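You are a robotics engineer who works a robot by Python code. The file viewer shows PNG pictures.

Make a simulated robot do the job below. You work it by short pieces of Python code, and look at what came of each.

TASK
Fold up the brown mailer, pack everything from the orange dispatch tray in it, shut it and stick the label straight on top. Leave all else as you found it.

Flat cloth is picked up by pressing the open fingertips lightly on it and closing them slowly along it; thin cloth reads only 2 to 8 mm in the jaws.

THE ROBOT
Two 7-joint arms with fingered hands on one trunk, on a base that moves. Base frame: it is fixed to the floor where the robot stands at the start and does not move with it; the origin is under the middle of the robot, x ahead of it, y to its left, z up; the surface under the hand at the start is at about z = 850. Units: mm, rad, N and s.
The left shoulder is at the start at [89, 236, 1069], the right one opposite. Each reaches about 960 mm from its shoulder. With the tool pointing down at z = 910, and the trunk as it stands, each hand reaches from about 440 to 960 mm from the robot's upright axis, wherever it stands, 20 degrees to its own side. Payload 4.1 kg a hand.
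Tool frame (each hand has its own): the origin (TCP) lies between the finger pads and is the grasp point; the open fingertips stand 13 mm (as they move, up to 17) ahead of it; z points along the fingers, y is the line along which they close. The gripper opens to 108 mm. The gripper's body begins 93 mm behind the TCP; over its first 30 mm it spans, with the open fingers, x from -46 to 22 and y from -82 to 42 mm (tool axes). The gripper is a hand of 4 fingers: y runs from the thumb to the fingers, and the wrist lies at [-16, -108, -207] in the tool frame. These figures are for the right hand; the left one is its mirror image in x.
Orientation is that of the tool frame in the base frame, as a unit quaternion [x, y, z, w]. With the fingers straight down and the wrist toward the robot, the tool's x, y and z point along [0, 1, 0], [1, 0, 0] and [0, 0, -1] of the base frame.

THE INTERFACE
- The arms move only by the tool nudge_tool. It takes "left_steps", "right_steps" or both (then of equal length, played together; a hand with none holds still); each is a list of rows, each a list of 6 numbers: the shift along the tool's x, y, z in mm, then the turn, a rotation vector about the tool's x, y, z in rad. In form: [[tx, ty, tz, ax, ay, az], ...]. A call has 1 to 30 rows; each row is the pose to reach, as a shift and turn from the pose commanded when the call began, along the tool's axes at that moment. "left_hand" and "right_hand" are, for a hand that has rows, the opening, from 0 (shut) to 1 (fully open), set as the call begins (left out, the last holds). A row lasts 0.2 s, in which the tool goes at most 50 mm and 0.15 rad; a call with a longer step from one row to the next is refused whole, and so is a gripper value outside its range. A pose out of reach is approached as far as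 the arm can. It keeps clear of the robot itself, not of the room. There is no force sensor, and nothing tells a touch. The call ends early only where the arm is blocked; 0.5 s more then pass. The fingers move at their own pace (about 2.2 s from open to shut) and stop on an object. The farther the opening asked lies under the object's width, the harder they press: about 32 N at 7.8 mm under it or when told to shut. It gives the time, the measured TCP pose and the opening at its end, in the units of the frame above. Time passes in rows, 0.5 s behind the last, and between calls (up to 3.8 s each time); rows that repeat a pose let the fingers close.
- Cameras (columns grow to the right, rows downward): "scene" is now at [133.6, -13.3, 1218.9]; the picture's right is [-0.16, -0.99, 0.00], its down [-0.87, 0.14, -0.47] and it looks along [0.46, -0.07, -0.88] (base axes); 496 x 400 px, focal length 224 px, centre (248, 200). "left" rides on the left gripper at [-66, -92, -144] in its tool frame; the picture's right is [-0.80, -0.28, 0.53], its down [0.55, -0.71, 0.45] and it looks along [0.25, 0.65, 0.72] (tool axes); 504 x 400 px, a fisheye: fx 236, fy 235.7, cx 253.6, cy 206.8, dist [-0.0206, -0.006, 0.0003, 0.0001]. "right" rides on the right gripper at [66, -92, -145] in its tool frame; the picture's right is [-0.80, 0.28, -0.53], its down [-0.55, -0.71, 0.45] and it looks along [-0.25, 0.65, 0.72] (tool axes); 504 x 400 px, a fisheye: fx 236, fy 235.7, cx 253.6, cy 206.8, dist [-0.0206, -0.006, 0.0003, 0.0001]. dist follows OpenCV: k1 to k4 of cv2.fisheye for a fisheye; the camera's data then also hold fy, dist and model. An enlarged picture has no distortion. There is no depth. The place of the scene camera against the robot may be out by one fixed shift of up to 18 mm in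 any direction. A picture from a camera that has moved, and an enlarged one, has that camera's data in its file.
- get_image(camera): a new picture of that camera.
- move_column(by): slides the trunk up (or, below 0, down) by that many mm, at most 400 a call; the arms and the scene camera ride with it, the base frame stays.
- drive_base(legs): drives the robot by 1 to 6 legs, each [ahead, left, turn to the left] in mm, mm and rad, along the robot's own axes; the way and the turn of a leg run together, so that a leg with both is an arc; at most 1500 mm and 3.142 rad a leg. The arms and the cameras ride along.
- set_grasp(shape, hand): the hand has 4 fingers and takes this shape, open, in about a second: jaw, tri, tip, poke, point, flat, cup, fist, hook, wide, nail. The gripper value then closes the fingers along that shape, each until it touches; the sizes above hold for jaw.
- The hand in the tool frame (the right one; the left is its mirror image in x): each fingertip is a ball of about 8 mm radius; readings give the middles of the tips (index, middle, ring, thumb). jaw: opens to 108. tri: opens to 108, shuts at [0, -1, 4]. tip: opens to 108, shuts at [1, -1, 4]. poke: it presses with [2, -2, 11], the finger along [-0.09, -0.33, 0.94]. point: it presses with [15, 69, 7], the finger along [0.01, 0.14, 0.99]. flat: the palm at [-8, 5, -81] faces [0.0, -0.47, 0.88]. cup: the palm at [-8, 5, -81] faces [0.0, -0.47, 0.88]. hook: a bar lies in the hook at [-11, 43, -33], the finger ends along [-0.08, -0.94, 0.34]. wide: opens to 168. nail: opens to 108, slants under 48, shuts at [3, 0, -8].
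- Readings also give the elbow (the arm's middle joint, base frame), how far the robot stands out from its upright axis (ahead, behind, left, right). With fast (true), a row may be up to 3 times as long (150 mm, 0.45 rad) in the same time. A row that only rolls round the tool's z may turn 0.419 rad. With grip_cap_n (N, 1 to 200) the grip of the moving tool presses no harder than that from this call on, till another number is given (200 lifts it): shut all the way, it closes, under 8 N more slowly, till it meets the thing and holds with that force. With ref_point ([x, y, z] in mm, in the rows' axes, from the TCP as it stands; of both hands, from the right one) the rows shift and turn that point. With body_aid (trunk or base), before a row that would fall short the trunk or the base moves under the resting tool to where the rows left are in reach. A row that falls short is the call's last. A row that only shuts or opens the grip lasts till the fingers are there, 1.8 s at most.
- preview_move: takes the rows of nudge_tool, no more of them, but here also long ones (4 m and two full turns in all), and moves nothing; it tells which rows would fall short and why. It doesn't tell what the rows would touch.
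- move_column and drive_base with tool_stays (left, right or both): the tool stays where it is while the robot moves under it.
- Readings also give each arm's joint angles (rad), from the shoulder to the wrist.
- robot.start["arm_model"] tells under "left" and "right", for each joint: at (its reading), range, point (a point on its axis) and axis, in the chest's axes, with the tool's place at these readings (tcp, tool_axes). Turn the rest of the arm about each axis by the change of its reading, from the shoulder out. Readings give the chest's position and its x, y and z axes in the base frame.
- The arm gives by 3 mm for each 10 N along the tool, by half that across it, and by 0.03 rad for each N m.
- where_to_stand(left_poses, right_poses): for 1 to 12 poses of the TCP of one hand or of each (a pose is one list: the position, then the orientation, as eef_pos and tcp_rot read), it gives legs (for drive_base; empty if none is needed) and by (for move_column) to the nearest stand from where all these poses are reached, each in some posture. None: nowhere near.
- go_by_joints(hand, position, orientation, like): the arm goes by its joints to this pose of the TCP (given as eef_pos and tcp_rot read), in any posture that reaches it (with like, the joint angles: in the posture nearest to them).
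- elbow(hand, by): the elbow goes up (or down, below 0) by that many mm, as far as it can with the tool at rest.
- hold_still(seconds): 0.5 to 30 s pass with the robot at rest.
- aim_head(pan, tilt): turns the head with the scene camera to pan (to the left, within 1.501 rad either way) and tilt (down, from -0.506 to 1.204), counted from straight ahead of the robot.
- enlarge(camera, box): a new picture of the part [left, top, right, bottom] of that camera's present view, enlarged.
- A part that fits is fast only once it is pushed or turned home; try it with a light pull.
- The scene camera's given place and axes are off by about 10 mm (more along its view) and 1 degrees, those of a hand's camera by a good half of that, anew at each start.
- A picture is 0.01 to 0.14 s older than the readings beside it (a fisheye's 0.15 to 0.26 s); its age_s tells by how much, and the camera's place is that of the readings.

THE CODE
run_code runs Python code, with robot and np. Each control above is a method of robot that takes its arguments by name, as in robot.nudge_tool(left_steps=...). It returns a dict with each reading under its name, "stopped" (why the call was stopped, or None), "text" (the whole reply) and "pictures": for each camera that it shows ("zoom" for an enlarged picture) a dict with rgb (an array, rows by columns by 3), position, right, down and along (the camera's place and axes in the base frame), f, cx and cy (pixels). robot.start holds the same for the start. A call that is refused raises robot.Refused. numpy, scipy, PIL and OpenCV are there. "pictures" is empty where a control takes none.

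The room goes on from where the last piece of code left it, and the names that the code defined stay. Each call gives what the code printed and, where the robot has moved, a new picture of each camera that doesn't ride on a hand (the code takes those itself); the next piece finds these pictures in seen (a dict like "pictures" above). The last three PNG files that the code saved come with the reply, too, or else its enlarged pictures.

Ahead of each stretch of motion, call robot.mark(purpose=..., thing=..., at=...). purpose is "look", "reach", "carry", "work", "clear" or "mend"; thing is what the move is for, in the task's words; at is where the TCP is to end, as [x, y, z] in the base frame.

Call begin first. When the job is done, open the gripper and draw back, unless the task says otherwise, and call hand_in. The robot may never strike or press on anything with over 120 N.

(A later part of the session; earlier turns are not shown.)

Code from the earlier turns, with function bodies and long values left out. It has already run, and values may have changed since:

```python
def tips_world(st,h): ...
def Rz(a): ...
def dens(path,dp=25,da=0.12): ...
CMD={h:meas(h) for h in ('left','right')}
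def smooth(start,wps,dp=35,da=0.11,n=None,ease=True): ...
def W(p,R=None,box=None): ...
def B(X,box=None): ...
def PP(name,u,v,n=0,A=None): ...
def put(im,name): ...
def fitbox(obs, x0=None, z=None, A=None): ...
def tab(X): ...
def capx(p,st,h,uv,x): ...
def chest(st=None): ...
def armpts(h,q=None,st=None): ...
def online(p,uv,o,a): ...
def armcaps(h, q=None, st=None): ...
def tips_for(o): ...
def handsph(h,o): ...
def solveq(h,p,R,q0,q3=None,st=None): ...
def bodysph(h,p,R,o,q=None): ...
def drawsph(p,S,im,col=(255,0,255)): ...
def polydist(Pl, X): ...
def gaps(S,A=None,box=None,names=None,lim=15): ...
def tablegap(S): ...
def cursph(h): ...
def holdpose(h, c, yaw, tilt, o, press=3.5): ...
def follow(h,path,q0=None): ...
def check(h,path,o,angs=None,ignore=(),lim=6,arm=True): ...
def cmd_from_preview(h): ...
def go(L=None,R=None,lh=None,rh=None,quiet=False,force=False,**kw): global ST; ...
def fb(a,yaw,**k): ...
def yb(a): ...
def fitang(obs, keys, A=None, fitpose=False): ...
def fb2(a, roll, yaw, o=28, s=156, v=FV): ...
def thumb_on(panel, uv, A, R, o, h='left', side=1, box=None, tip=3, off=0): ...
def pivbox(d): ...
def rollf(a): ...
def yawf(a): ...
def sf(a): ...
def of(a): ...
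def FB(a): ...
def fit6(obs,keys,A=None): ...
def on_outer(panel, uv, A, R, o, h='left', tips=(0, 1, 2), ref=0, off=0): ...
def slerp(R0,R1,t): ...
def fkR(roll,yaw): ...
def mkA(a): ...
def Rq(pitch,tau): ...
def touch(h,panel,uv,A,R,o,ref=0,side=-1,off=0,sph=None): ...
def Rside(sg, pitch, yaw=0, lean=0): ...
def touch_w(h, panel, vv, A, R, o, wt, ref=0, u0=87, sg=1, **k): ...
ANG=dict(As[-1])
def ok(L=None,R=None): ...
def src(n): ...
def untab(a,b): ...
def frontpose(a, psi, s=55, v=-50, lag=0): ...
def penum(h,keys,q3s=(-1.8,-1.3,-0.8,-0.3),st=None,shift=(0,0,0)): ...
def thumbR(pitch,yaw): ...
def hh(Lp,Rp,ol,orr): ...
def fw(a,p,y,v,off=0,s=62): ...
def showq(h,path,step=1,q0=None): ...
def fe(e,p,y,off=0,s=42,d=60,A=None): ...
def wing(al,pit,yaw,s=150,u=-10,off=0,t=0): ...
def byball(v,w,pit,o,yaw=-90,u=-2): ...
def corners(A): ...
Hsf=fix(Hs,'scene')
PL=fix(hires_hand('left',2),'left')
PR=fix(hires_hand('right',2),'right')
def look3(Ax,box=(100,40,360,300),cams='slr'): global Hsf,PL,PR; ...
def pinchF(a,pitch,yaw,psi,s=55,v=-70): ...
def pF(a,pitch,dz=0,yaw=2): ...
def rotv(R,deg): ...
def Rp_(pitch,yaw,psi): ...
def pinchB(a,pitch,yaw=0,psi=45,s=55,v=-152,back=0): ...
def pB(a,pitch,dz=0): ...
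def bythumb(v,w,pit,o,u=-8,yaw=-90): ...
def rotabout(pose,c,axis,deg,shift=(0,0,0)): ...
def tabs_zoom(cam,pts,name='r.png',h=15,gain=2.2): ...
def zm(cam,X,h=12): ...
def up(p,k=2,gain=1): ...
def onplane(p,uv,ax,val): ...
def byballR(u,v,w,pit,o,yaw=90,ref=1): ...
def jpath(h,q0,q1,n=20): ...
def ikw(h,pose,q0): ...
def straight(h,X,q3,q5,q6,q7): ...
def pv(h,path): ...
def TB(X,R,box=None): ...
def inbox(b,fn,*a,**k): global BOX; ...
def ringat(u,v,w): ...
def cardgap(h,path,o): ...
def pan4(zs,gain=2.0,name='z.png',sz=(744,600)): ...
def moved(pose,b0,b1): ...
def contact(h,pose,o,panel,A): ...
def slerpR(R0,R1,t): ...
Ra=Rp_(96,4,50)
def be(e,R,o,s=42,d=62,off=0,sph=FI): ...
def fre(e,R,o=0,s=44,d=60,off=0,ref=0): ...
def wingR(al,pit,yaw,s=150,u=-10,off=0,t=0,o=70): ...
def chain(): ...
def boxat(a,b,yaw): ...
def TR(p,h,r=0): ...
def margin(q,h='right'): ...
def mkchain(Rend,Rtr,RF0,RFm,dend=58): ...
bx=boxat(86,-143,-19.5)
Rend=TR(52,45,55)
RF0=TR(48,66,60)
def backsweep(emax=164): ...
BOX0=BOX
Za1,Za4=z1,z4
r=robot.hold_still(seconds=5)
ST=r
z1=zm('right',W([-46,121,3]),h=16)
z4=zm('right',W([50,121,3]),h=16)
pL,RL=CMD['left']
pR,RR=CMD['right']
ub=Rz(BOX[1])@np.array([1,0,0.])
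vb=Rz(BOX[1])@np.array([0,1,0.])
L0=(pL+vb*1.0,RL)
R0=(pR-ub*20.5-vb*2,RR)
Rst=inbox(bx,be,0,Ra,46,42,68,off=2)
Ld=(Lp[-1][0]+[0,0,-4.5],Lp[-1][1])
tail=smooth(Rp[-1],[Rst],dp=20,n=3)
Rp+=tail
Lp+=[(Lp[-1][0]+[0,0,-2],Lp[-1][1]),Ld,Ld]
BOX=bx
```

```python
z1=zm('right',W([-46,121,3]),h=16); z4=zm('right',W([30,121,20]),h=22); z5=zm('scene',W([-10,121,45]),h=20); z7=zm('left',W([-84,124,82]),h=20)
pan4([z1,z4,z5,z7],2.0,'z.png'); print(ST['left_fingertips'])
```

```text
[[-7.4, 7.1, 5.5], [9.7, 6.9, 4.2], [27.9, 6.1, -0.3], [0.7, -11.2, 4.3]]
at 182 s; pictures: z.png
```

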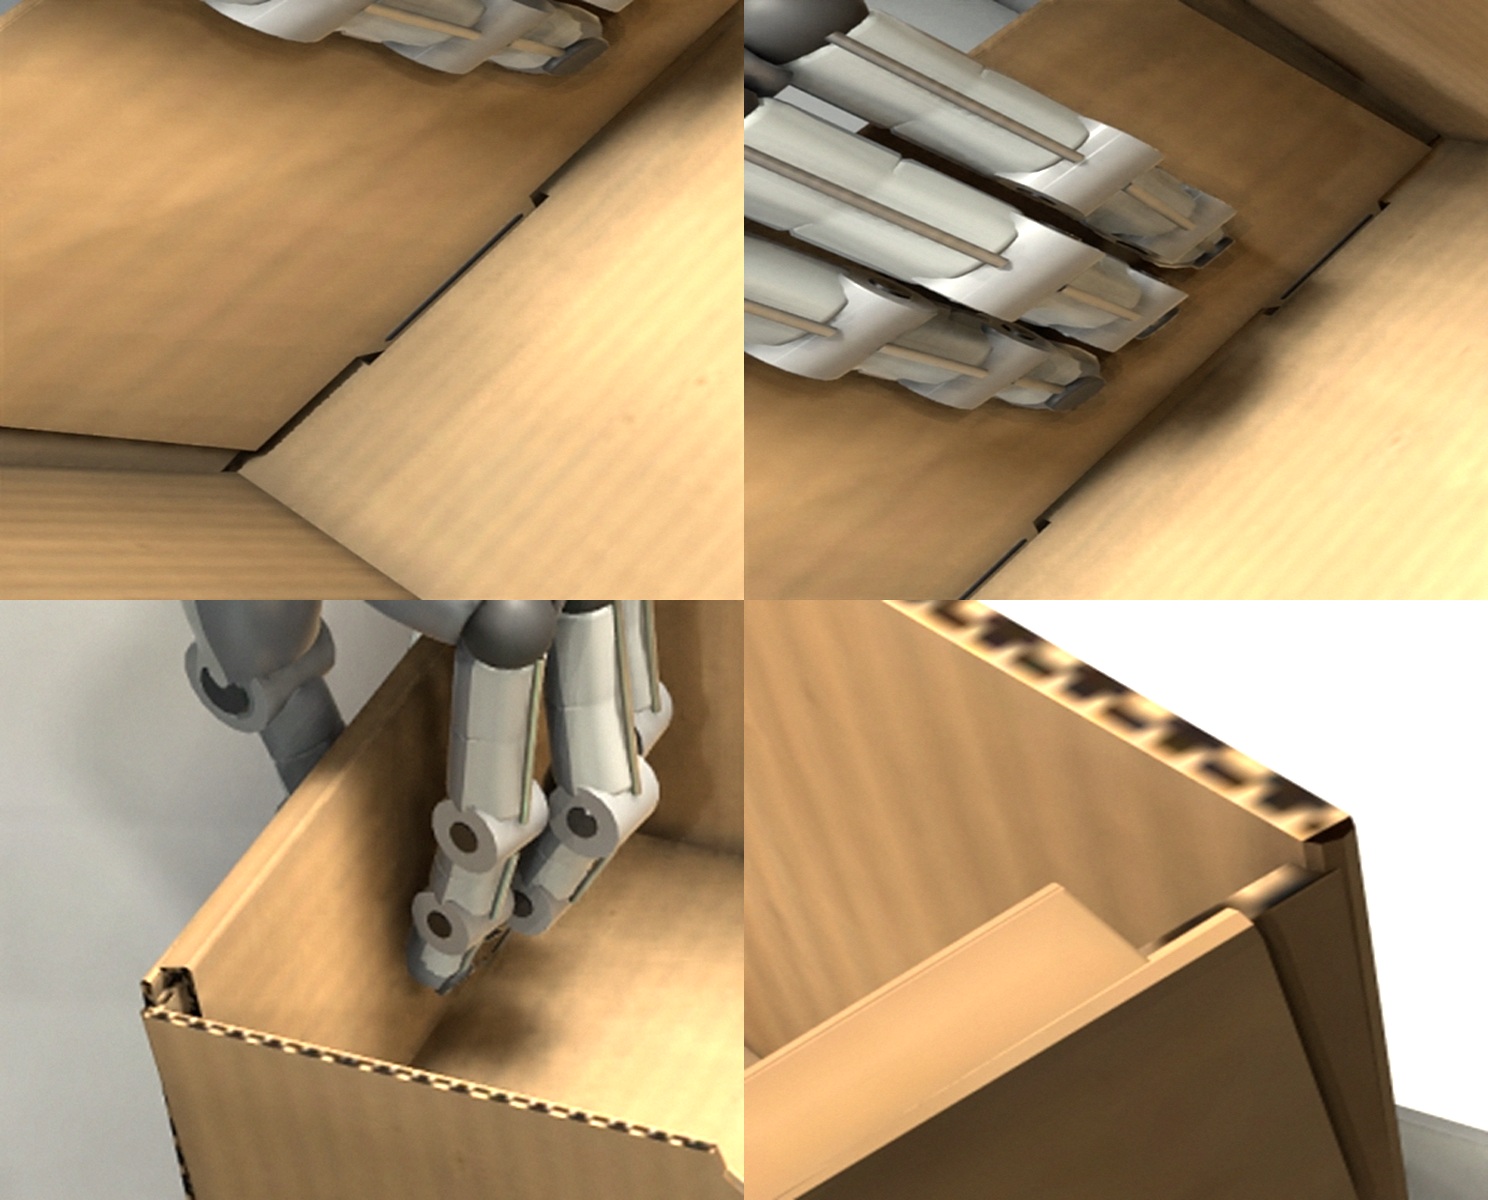

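```python
sw=backsweep(164)
Rp=[P for e,P in sw[1:]]
ret=[(148,0.1,48,57,0),(126,0.3,48,56,0),(103,0.55,49,56,0),(82,0.8,52,56,0),(68,1,58,56,0)]
for e,t,s,d,off in ret:
    P=be(e,slerpR(Rend,RF0,t),46,s,d,off); Rp.append(P); A=dict(ANG,eBR=e)
    print(e,B(P[0]).round(),contact('right',P,46,'eBR',A),gaps(bodysph('right',*P,46),A,lim=16))
Rp=dens([CMD['right']]+Rp,40,0.148)[1:]
print(len(Rp),ok(R=Rp)); hh([CMD['left']],Rp,8,46); print(cardgap('right',Rp,46).min())
```

```text
148 [ 17. -72.  48.] (0, array([ 145., -196.]), 0.0) {'front': (10.1, 59), 'eFR': (11.6, 59), 'eBR': (0.0, 0)}
126 [  3. -97.  50.] (0, array([ 145., -192.]), 0.0) {'eFR': (13.4, 59), 'eBR': (0.0, 0)}
103 [   0. -126.   51.] (0, array([ 146., -187.]), 0.0) {'eBR': (0.0, 0)}
82 [   8. -150.   54.] (0, array([ 149., -182.]), 0.0) {'eBR': (0.0, 0)}
68 [  17. -163.   59.] (0, array([ 156., -180.]), 0.0) {'eBR': (0.0, 0)}
18 OK
hand-hand [248. 243. 235. 225. 213. 198. 182. 167. 151. 139. 128. 120. 116. 131. 154. 181. 203. 215.]
150.0
at 182 s; pictures: scene
```

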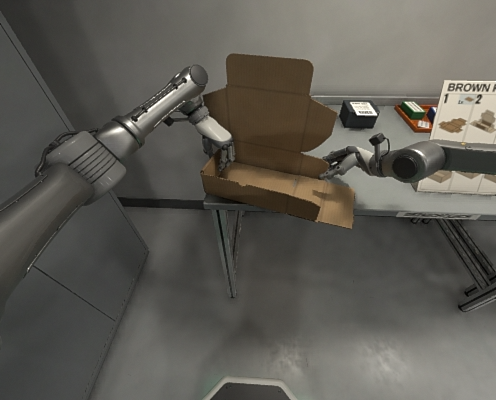

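```python
Rs=Rp[:13]; Rr_=Rp[13:]
robot.mark(purpose='work',thing='right back ear of the brown mailer (fold in)',at=[float(x) for x in Rs[-1][0]])
go(None,Rs)
look3(dict(ANG,eBR=164),(150,60,370,260),cams='slr')
print(B(tips_world(ST,'right')).round(1))
```

```text
t 185.5 chest z 1158.5
left tcp [352.6 213.9 884.6] dev [0.5 0.4 5.1] rot dev [-0.004  0.008  0.004] open 0.0 q [ 1.23  0.48 -0.73  0.9   1.68 -1.65 -1.33] elb [  79.  405. 1087.]
right tcp [313.9  33.4 899.3] dev [ 0.3  0.  -0.7] rot dev [ 0.003  0.    -0.002] open 47.0 q [ 1.34  0.71 -1.41  1.86 -2.87  1.44 -0.84] elb [  42. -281. 1138.]
[[ 62.5 -57.1  57.7]
 [ 61.  -72.8  48.7]
 [ 60.7 -90.3  43.7]
 [  6.7 -51.8  32. ]]
at 186 s; pictures: scene, s.png, l.png, r.png
```

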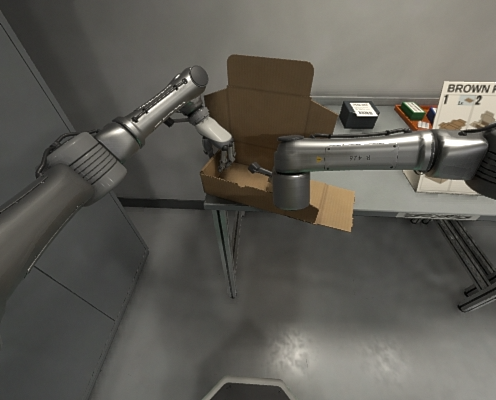

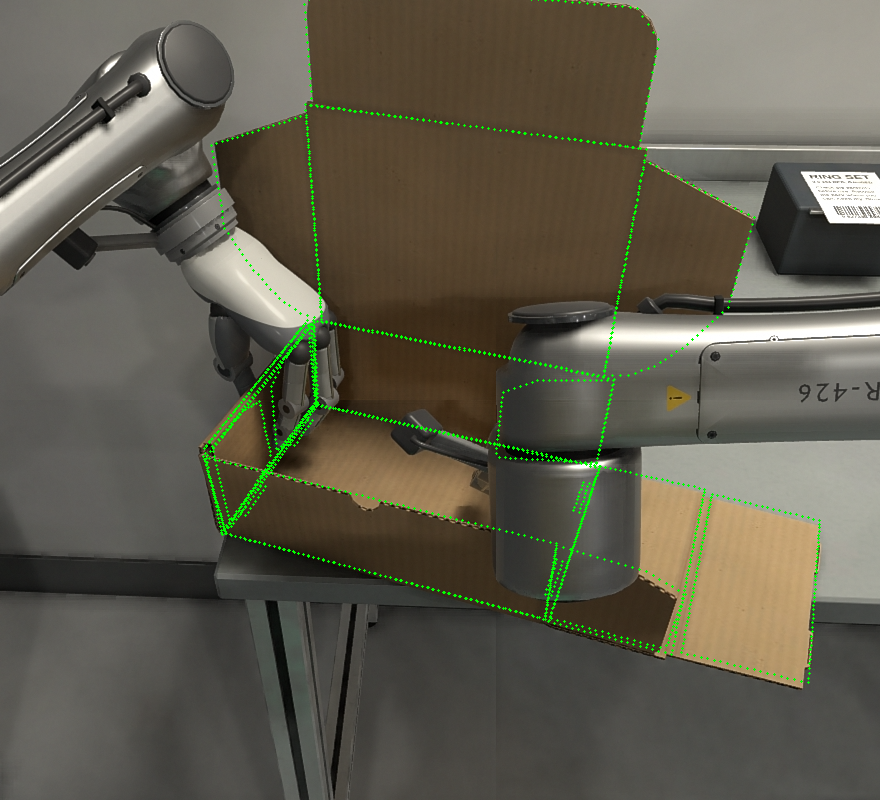

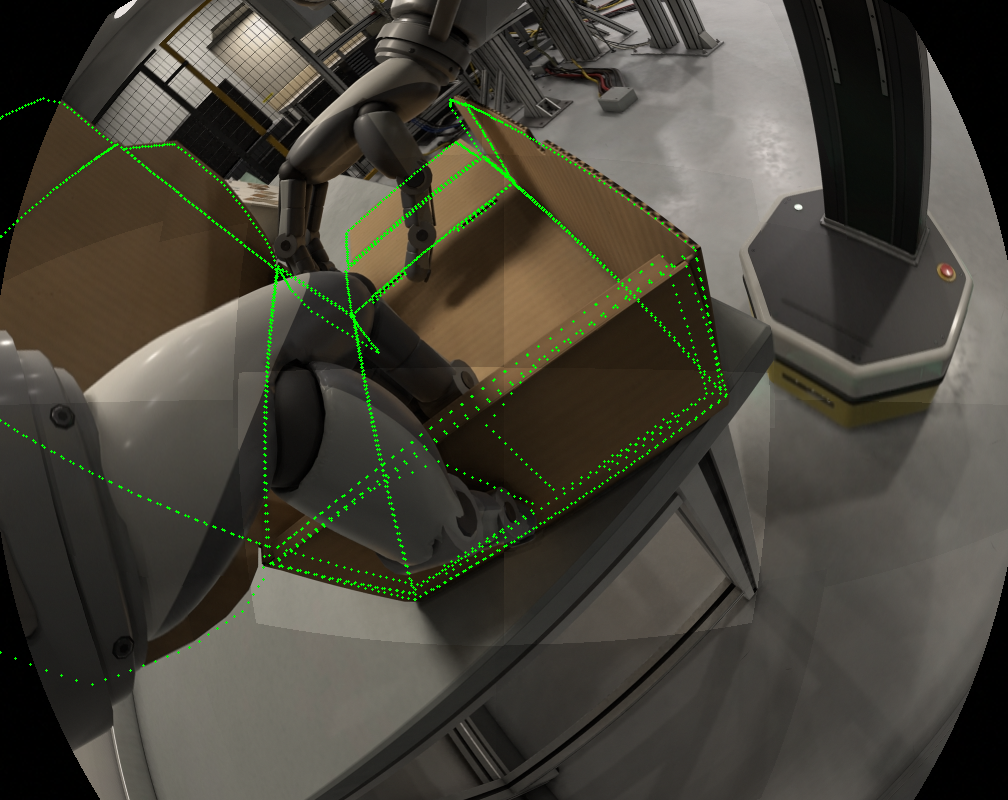

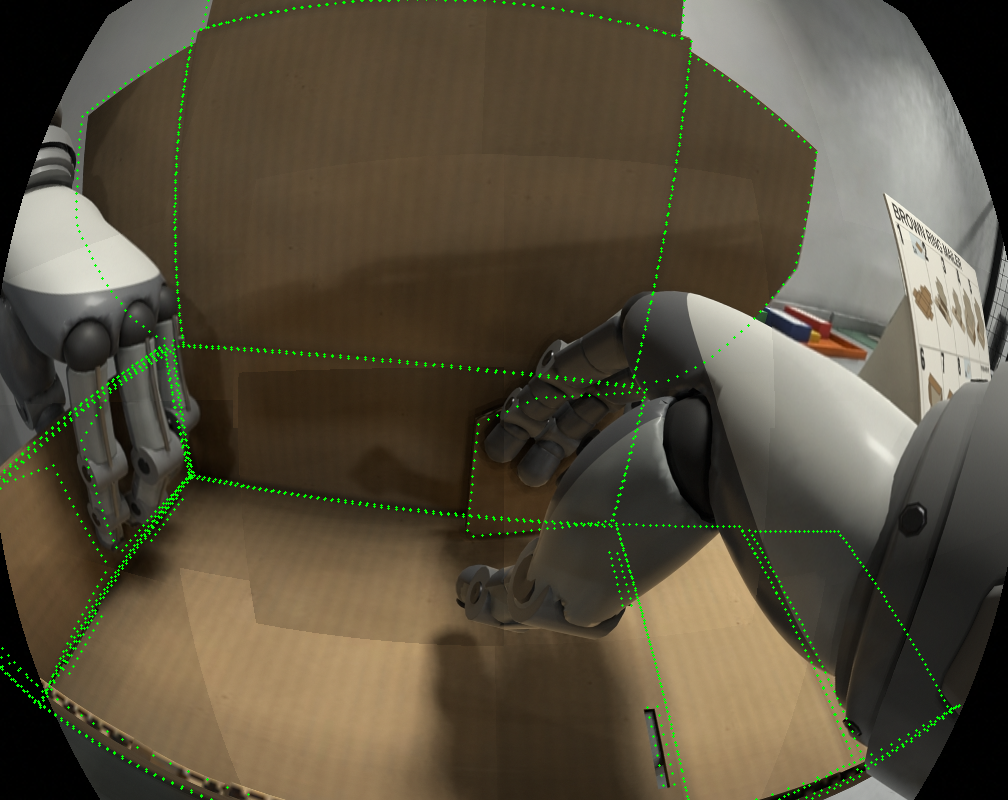

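```python
def tailchain(RF0,RFm=None,RFe=None):
    RFe=thumbR(50,90) if RFe is None else RFe
    RFm=slerpR(RF0,RFe,0.5) if RFm is None else RFm
    Rp=[be(126,slerpR(Rend,RF0,0.3),46,48,56),be(82,slerpR(Rend,RF0,0.8),46,52,56),W((-30,-165,112),RF0),fre(0,RF0,0,40,50),fre(45,slerpR(RF0,RFm,0.5),0,44,52),fre(84,RFm,0,44,52),fre(125,slerpR(RFm,RFe,0.5),0,44,58),fre(164,RFe,0,47,65),fre(84,thumbR(42,80),0,44,52)]
    Rp+=[W((-120,-260,50),thumbR(28,72)),W((-140,-295,-66),thumbR(18,66)),wingR(0,18,66,u=-52,off=7),wingR(45,30,76,u=-25),wingR(90,42,84,u=-3,s=154)]
    Rp+=[byballR(-2,-104,151,48,70,89),byballR(-2,-73,129,54,70,90),byballR(-2,-77,102,54,50,90),W((-5,-112,50),thumbR(72,90)),W((-5,-122,37),thumbR(95,90)),W((-5,-125,36),thumbR(74,90))]
    return Rp
for a in [(48,66,60),(48,75,75),(46,85,85),(50,60,70),(55,85,90)]:
    print(a,pv('right',tailchain(TR(*a)))[:200])
```

```text
(48, 66, 60) right hand would fall short: row 2, 3, 4, 5, 6, 7, 8, 9, 10, 11, 12, 13, 14, 15, 16, 17, 18, 19, 20 (row 2: joint 3, 5 at its end (1 is at the shoulder); short by 29.0 mm and 0.087 rad; another postur
(48, 75, 75) every row is in reach
(46, 85, 85) every row is in reach
(50, 60, 70) right hand would fall short: row 5, 6, 7, 8, 9, 10, 11, 12, 13, 14, 15, 16, 17, 18, 19, 20 (row 5: joint 3, 5 at its end (1 is at the shoulder); short by 50.0 mm and 0.349 rad; another posture of the 
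(55, 85, 90) every row is in reach
at 186 s; pictures: scene
```

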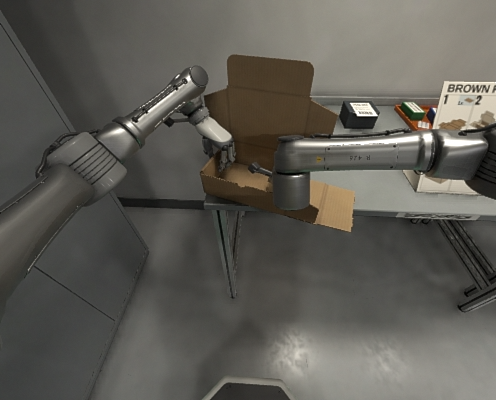

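```python
RF0=TR(46,85,85)
ret=[(150,0.1,48,57),(130,0.28,48,56),(108,0.48,49,56),(88,0.7,52,56),(72,0.88,58,56),(62,1,66,56)]
Rp=dens([CMD['right']]+[be(e,slerpR(Rend,RF0,t),46,s,d) for e,t,s,d in ret],40,0.148)[1:]
print(len(Rp),ok(R=Rp)); check('right',Rp,46,ignore=('eBR',),lim=14)
robot.mark(purpose='clear',thing='right back ear of the brown mailer',at=[float(x) for x in Rp[-1][0]])
go(None,Rp)
look3(dict(ANG,eBR=85),(150,60,370,260),cams='slr')
```

```text
6 OK
right 6 rows; tight: {'front': (13.2, 59, 0)} | q end [ 1.08  1.18 -1.13  1.93 -2.45  0.71 -1.2 ] elbow y -435.0 -230.0
t 187.2 chest z 1159.5
left tcp [352.6 213.8 884.6] dev [0.5 0.3 5.1] rot dev [-0.004  0.006  0.006] open 0.0 q [ 1.23  0.48 -0.73  0.89  1.68 -1.65 -1.34] elb [  81.  405. 1087.]
right tcp [266.9 -65.  929.2] dev [-1.  -0.9 -0.1] rot dev [ 0.005 -0.004  0.004] open 47.2 q [ 1.32  1.21 -1.44  1.96 -2.56  0.64 -0.94] elb [ -67. -424. 1201.]
at 187 s; pictures: scene, s.png, l.png, r.png
```

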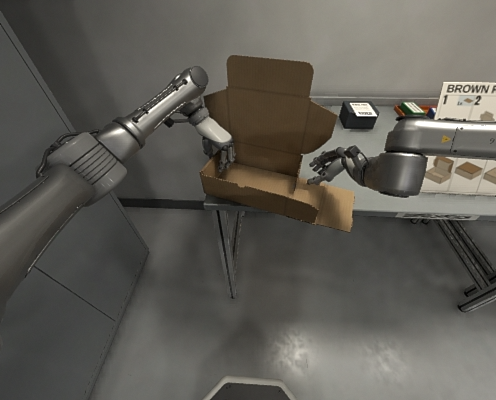

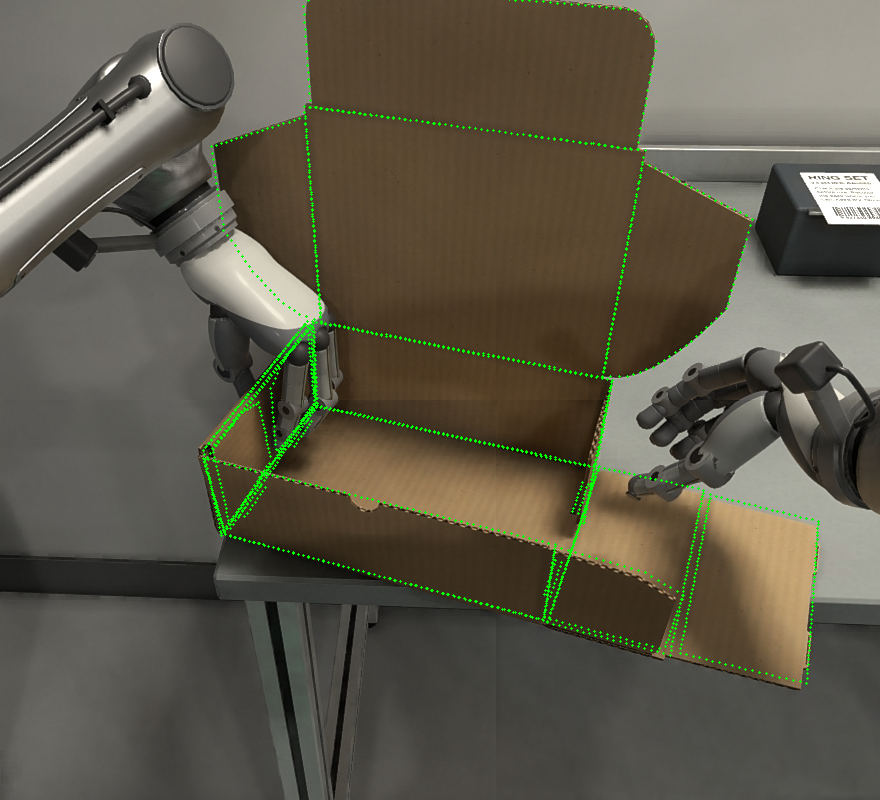

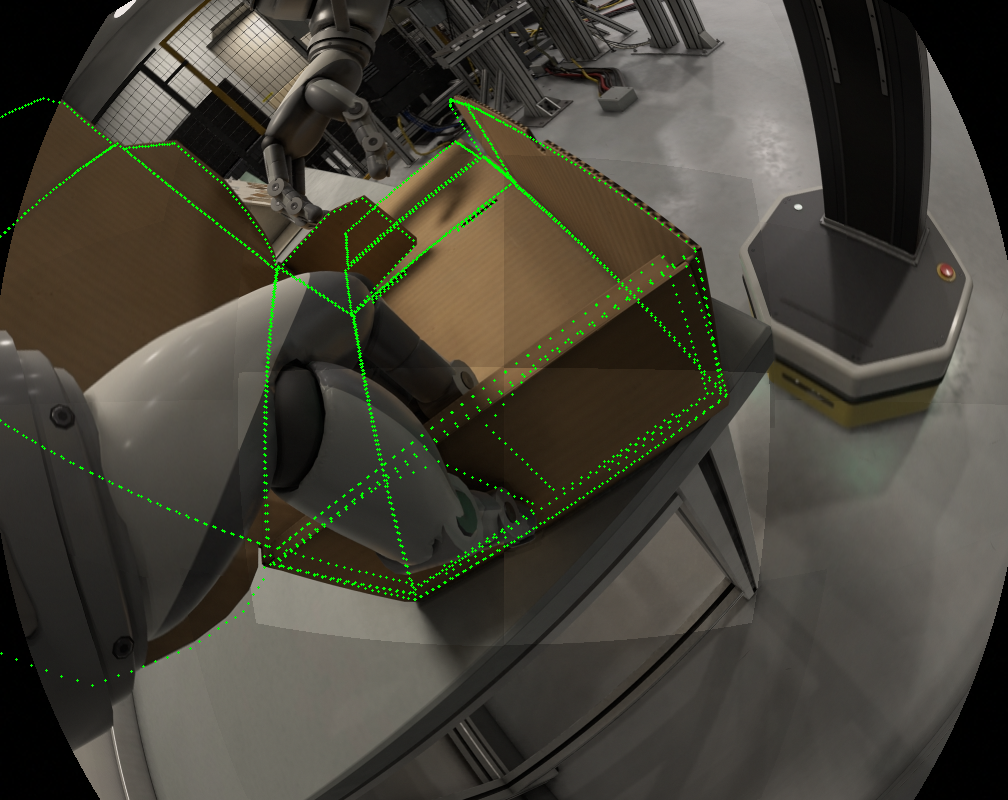

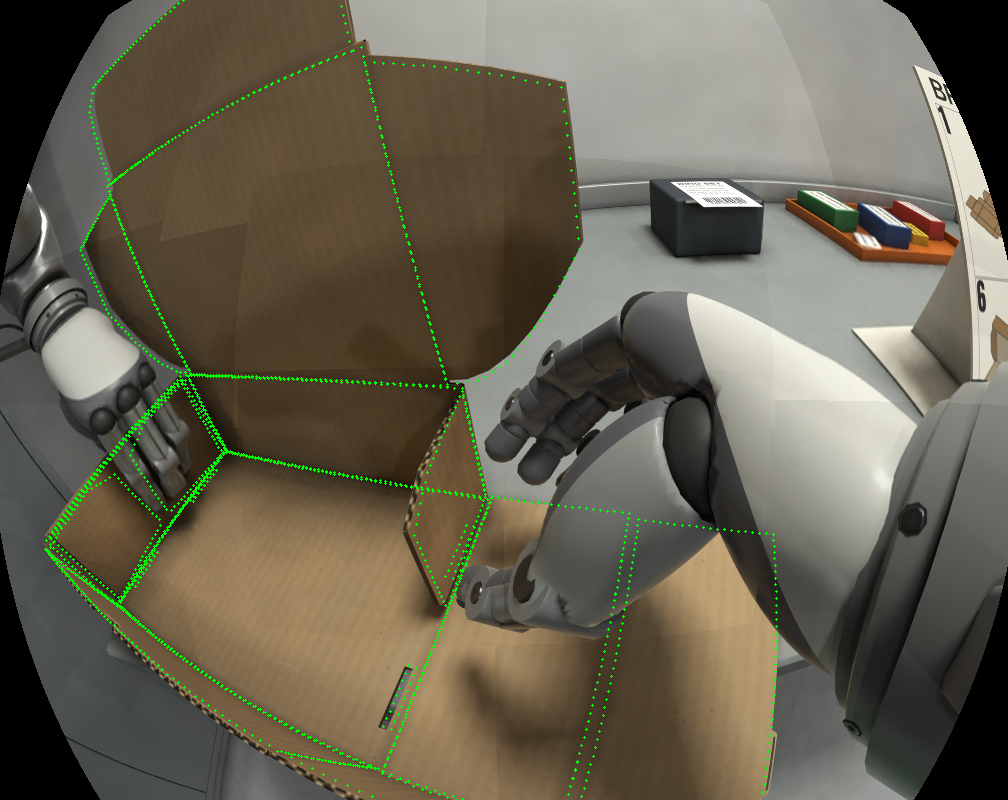

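```python
obs=[(Hsf,'tR',(-81,-299),(801,689)),(Hsf,'tR',(81,-299),(816,524)),(Hsf,'eFR',(-151.5,-207.5),(674,599)),(Hsf,'fR',(306.5,-190.5),(751,222)),(Hsf,'fL',(306.5,190.5),(212,146)),(Hsf,'front',(-169,125),(201,456)),(Hsf,'base',(-87,125),(221,534)),(Hsf,'base',(-87,-125),(545,624)),
(PL,'base',(87,128),(415,601)),(PL,'base',(-87,128),(726,396)),(PL,'front',(-169,125),(699,249)),(PL,'eBR',(151.5,-207.5),(363,197)),(PL,'eBR',(90,-207.5),(416,240)),
(PR,'eBR',(151.5,-207.5),(406,530)),(PR,'eBR',(90,-207.5),(444,607)),(PR,'base',(-28,-121.7),(409,668)),(PR,'base',(-64,-121.7),(383,727)),(PR,'fR',(306.5,-190.5),(566,83)),(PR,'fR',(243,-190.5),(582,240)),(PR,'back',(169,-125),(461,384))]
A,b=fit6(obs,['back','front','eBR','lid'],dict(ANG,eBR=86)); BOX=b; ANG.update({k:float(A[k]) for k in ('back','front','eBR','lid')}); print(tab(BOX[0]))
RFe=thumbR(50,90)
def frontsweep(emax=163):
    S_=[(0,0,40,40),(14,0.04,40,42),(30,0.1,41,46),(46,0.18,42,50),(62,0.28,43,52),(78,0.39,44,52),(94,0.5,44,52),(109,0.61,45,54),(123,0.72,45,57),(136,0.82,46,60),(147,0.91,46,63),(156,0.97,47,65),(emax,1,47,65)]
    return [(e,fre(e,slerpR(RF0,RFe,t),0,s,d)) for e,t,s,d in S_]
for e,P in frontsweep():
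    A=dict(ANG,eFR=e); S=bodysph('right',*P,0)
    print(e,B(P[0]).round(),contact('right',P,0,'eFR',A),gaps(S,A,lim=14),tablegap(S))
```

```text
{'back': 83.3, 'front': 85.7, 'eBR': 86.3, 'lid': 6.5} xy [301.8 100.8] yaw -19.9 dz,pitch,roll [ 1.2 -0.7  0.3] res [ 2. -1.  1. -0.  6. -0.  2. -4. -0. -4. -0.  1.  2. -0. -5. -2. -3. -1.  2.  4. -1. -1. -3. -0.  0.  1.  2.  0. -3.  1.  1.  1.  1.  3. -4.  2. -2.  7.  1.
  1.]
[  85.7 -141.6]
0 [-141. -174.   32.] (6, array([-156., -194.]), -0.0) {'eFR': (-0.0, 6)} (81.1, 30)
14 [-122. -184.   34.] (6, array([-157., -202.]), -0.0) {'eFR': (-0.0, 6)} (67.0, 28)
30 [ -94. -188.   36.] (5, array([-154., -202.]), 0.0) {'eFR': (0.0, 5), 'sR': (10.1, 24), 'pR': (10.7, 24), 'tR': (13.0, 24)} (44.9, 26)
46 [ -69. -183.   39.] (5, array([-157., -206.]), -0.0) {'eFR': (-0.0, 5), 'sR': (13.7, 24)} (27.6, 24)
62 [ -52. -171.   41.] (2, array([-145., -193.]), 0.0) {'eFR': (0.0, 2)} (19.2, 24)
78 [ -41. -156.   43.] (2, array([-147., -191.]), 0.0) {'eFR': (0.0, 2)} (23.1, 24)
94 [ -36. -141.   43.] (0, array([-131., -177.]), -0.0) {'eFR': (-0.0, 0), 'eBR': (13.9, 17)} (26.3, 24)
109 [ -33. -126.   45.] (0, array([-132., -179.]), 0.0) {'eFR': (0.0, 0), 'eBR': (-2.0, 28)} (30.3, 36)
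123 [ -32. -111.   45.] (0, array([-132., -182.]), -0.0) {'eFR': (-0.0, 0), 'eBR': (4.6, 29)} (30.3, 36)
136 [-35. -97.  47.] (0, array([-133., -185.]), -0.0) {'eFR': (-0.0, 0)} (31.3, 36)
147 [-41. -85.  47.] (0, array([-133., -188.]), -0.0) {'eFR': (-0.0, 0)} (31.4, 36)
156 [-47. -77.  48.] (2, array([-155., -194.]), -0.0) {'eFR': (-0.0, 2)} (32.4, 36)
163 [-53. -73.  48.] (2, array([-155., -193.]), 0.0) {'eFR': (0.0, 2)} (32.1, 36)
at 187 s; pictures: none, as the robot has not moved
```

```python
def frontsweep(emax=163):
    S_=[(0,0,43,40),(14,0.05,43,41),(30,0.14,44,44),(46,0.25,45,48),(62,0.37,46,50),(78,0.5,46,49),(94,0.62,46,47),(109,0.73,46,47),(123,0.82,46,52),(136,0.9,46,58),(147,0.95,46,63),(156,0.99,47,65),(emax,1,47,65)]
    return [(e,fre(e,slerpR(RF0,RFe,t),0,s,d)) for e,t,s,d in S_]
fs=frontsweep(163)
for e,P in fs:
    A=dict(ANG,eFR=e); S=bodysph('right',*P,0)
    print(e,B(P[0]).round(),contact('right',P,0,'eFR',A),gaps(S,A,lim=14))
Rb0=Rz(-BOX[1])@CMD['right'][1]
wps=[W((-20,-178,112),slerpR(Rb0,RF0,0.6)),W((-95,-182,122),RF0),W((-150,-178,95),RF0),(fs[0][1][0]+W((-10,0,6))-BOX[0],fs[0][1][1])]
Ra_=smooth(CMD['right'],wps,dp=36)
os_=np.clip(46-49*0.2*(np.arange(len(Ra_))+0.0),0,46)
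check('right',Ra_,os_,lim=14)
Rs=dens([Ra_[-1]]+[P for e,P in fs],40,0.148)[1:]
print(len(Ra_),len(Rs),ok(R=Ra_+Rs)); print(cardgap('right',Ra_+Rs,0).min()); hh([CMD['left']],Rs,8,0)
```

```text
0 [-142. -174.   35.] (6, array([-159., -194.]), -0.0) {'eFR': (-0.0, 6)}
14 [-121. -183.   37.] (6, array([-161., -201.]), -0.0) {'eFR': (-0.0, 6)}
30 [ -95. -186.   39.] (5, array([-158., -199.]), 0.0) {'eFR': (0.0, 5), 'sR': (13.4, 24)}
46 [ -70. -182.   42.] (4, array([-154., -195.]), 0.0) {'eFR': (0.0, 4)}
62 [ -53. -171.   44.] (2, array([-149., -189.]), -0.0) {'eFR': (-0.0, 2)}
78 [ -43. -157.   45.] (2, array([-151., -186.]), 0.0) {'eFR': (0.0, 2)}
94 [ -39. -142.   45.] (2, array([-152., -182.]), 0.0) {'eFR': (0.0, 2), 'eBR': (13.8, 26)}
109 [ -37. -128.   46.] (0, array([-133., -172.]), -0.0) {'eFR': (-0.0, 0), 'eBR': (2.7, 28)}
123 [ -35. -113.   47.] (0, array([-133., -177.]), -0.0) {'eFR': (-0.0, 0), 'eBR': (10.5, 28)}
136 [-36. -98.  47.] (2, array([-154., -188.]), 0.0) {'eFR': (0.0, 2)}
147 [-40. -85.  47.] (2, array([-154., -192.]), 0.0) {'eFR': (0.0, 2)}
156 [-46. -77.  48.] (2, array([-155., -193.]), 0.0) {'eFR': (0.0, 2)}
163 [-53. -73.  48.] (2, array([-155., -193.]), 0.0) {'eFR': (0.0, 2)}
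right 9 rows; tight: {'eFR': (10.0, 18, 8)} | q end [ 0.17  0.6  -0.22  2.42 -2.67  1.33 -1.83] elbow y -456.0 -341.0
9 18 OK
187.0
hand-hand [262. 261. 254. 248. 242. 235. 228. 219. 211. 203. 195. 188. 181. 167. 152. 139. 132. 129.]
at 187 s; pictures: scene
```

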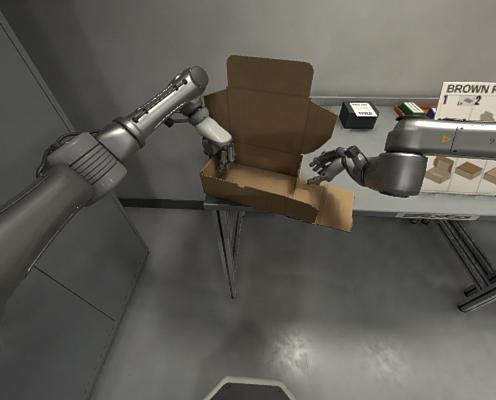

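```python
Rs=smooth(Ra_[-1],[P for e,P in fs],dp=24,da=0.135)
print(len(Rs),ok(R=Ra_+Rs))
print(pv('right',Ra_[2::3]+Rs[1::2]+[Rs[-1]]+tailchain(RF0)[8:]))
robot.mark(purpose='reach',thing='right front ear of the brown mailer',at=[float(x) for x in Ra_[-1][0]])
go(None,Ra_,rh=0,quiet=True)
robot.mark(purpose='work',thing='right front ear of the brown mailer (fold in)',at=[float(x) for x in Rs[-1][0]])
go(None,Rs)
look3(dict(ANG,eFR=163),(150,60,370,260),cams='slr')
print(B(tips_world(ST,'right')).round(1))
```

```text
14 OK
every row is in reach
t 193.8 chest z 1158.0
left tcp [353.3 212.3 884.2] dev [ 1.2 -1.2  4.7] rot dev [-0.004  0.006  0.006] open 0.0 q [ 1.24  0.48 -0.73  0.9   1.68 -1.66 -1.33] elb [  81.  407. 1089.]
right tcp [226.9  49.3 900.9] dev [ 0.1 -0.9  0.2] rot dev [0.003 0.001 0.001] open 0.0 q [ 1.36  1.01 -1.62  1.67 -2.66 -0.37 -2.15] elb [ -14. -373. 1174.]
[[-63.1 -64.5  49. ]
 [-42.5 -78.9  43.6]
 [-25.6 -70.7  51. ]
 [-55.9 -71.6  50. ]]
at 194 s; pictures: scene, s.png, l.png, r.png
```

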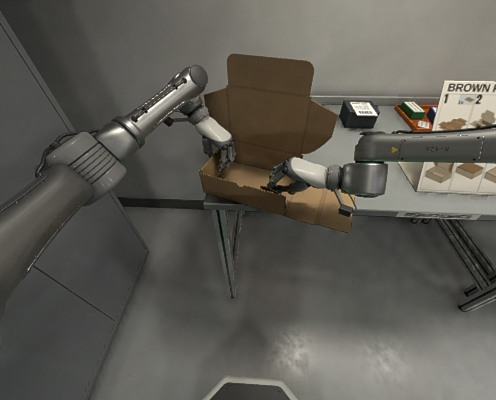

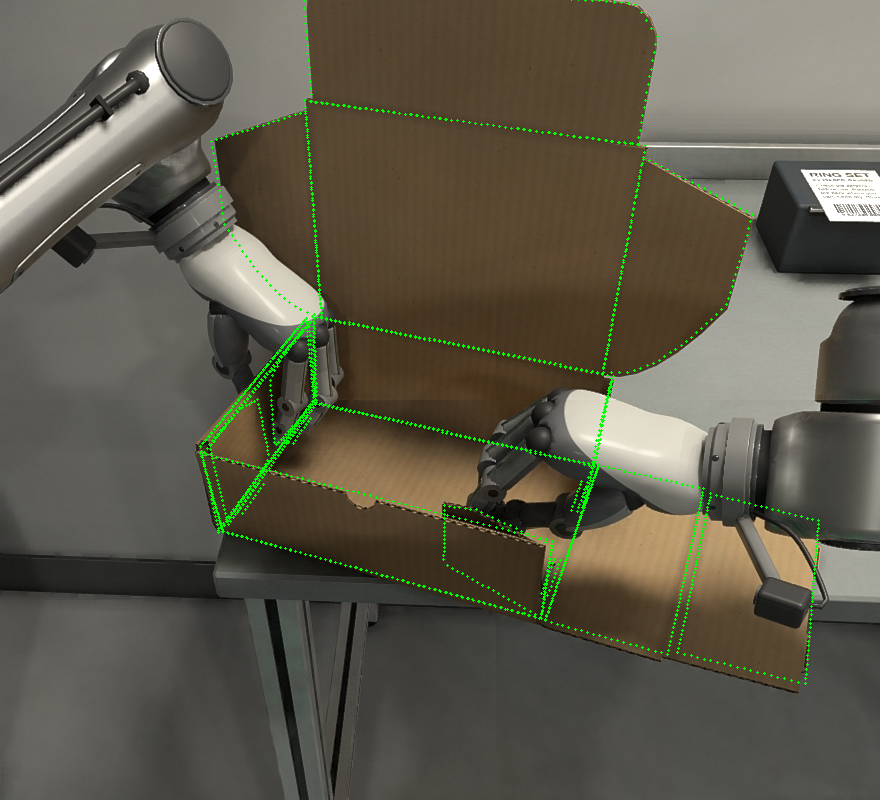

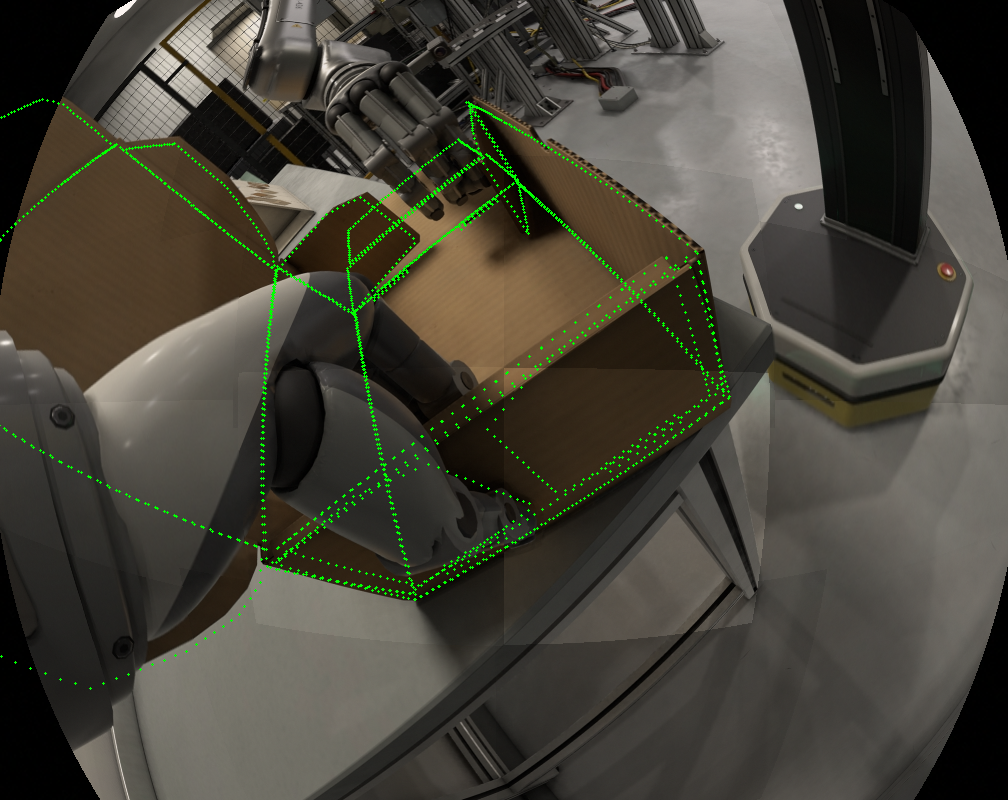

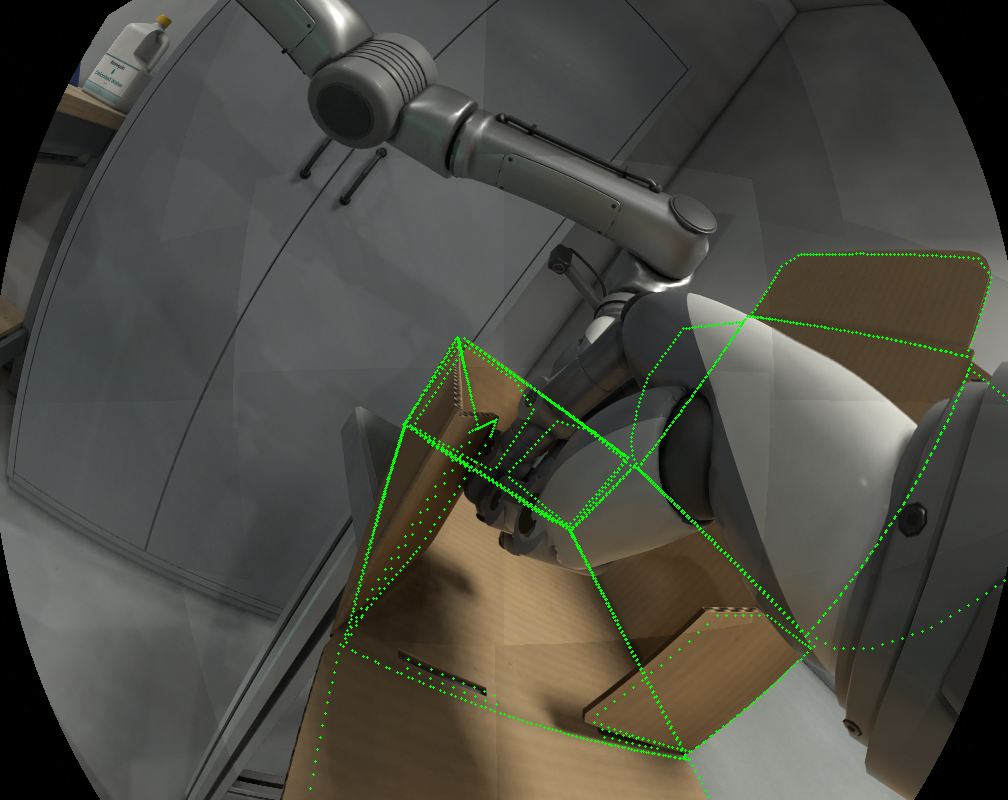

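```python
obs=[(Hsf,'tR',(-81,-299),(799,692)),(Hsf,'tR',(81,-299),(817,526)),(Hsf,'fR',(306.5,-190.5),(752,221)),(Hsf,'fL',(306.5,190.5),(213,140)),(Hsf,'front',(-169,125),(197,453)),(Hsf,'base',(-87,125),(218,531)),(Hsf,'front',(-169,-125),(541,547)),(Hsf,'eFR',(-151.5,-207.5),(443,503)),
(PL,'base',(87,128),(417,601)),(PL,'base',(-87,128),(730,397)),(PL,'front',(-169,125),(704,251)),(PL,'eBR',(151.5,-207.5),(365,192)),(PL,'eBR',(90,-207.5),(419,237)),(PL,'eFR',(-90,-207.5),(533,237)),
(PR,'eBR',(151.5,-207.5),(704,608)),(PR,'eBR',(90,-207.5),(585,716)),(PR,'base',(-28,-121.7),(486,692)),(PR,'base',(-64,-121.7),(400,654)),(PR,'eFR',(-151.5,-207.5),(497,415)),(PR,'front',(-169,-125),(456,407))]
A,b=fit6(obs,['back','front','eBR','eFR','lid'],dict(ANG,eFR=160))
```

```text
{'back': 84.0, 'front': 84.1, 'eBR': 86.9, 'eFR': 160.9, 'lid': 7.2} xy [300.7 102.7] yaw -21.0 dz,pitch,roll [1.  0.2 0.1] res [ 1. -1.  1.  2.  1. -2. -1.  1. -2. -0.  1. -2.  4. -0. -1.  1. -3. -1.  1.  7.  2. -1.  0.  2.  2.  1. -6. -2.  4.  1. -5. -1.  0. -0. -1. -1. -5. 16.  2.
  0.]
at 194 s; pictures: none, as the robot has not moved
```

```python
BOX=[b[0],-20.7]; ANG.update(back=84.5,front=84.5,eBR=86.5,lid=6.5)
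ret=[(150,50,89,46,63),(130,48,87,45,54),(108,45,84,44,44),(86,42,81,44,46),(64,38,78,44,54)]
wps=[fre(e,thumbR(p,y),0,s,d) for e,p,y,s,d in ret]+[W((-72,-222,52),thumbR(33,75))]
Rp=smooth(CMD['right'],wps,dp=30)
print(len(Rp),ok(R=Rp)); check('right',Rp,0,ignore=('eFR',),lim=14)
robot.mark(purpose='clear',thing='right front ear of the brown mailer',at=[float(x) for x in Rp[-1][0]])
go(None,Rp)
look3(dict(ANG,eFR=85),(150,60,370,260),cams='slr')
```

```text
7 OK
right 7 rows; tight: {'eBR': (11.4, 24, 2)} | q end [ 0.64  1.3  -1.07  1.87 -2.43 -0.51 -2.62] elbow y -482.0 -370.0
t 196.4 chest z 1159.6
left tcp [353.3 212.3 884.1] dev [ 1.2 -1.2  4.6] rot dev [-0.004  0.006  0.009] open 0.0 q [ 1.24  0.48 -0.73  0.88  1.68 -1.65 -1.34] elb [  77.  402. 1088.]
right tcp [156.3 -77.5 904.4] dev [ 1.4  2.  -0.6] rot dev [ 0.005 -0.    -0.001] open 0.0 q [ 0.71  1.31 -1.17  1.86 -2.35 -0.55 -2.7 ] elb [-172. -481. 1096.]
at 196 s; pictures: scene, s.png, l.png, r.png
```

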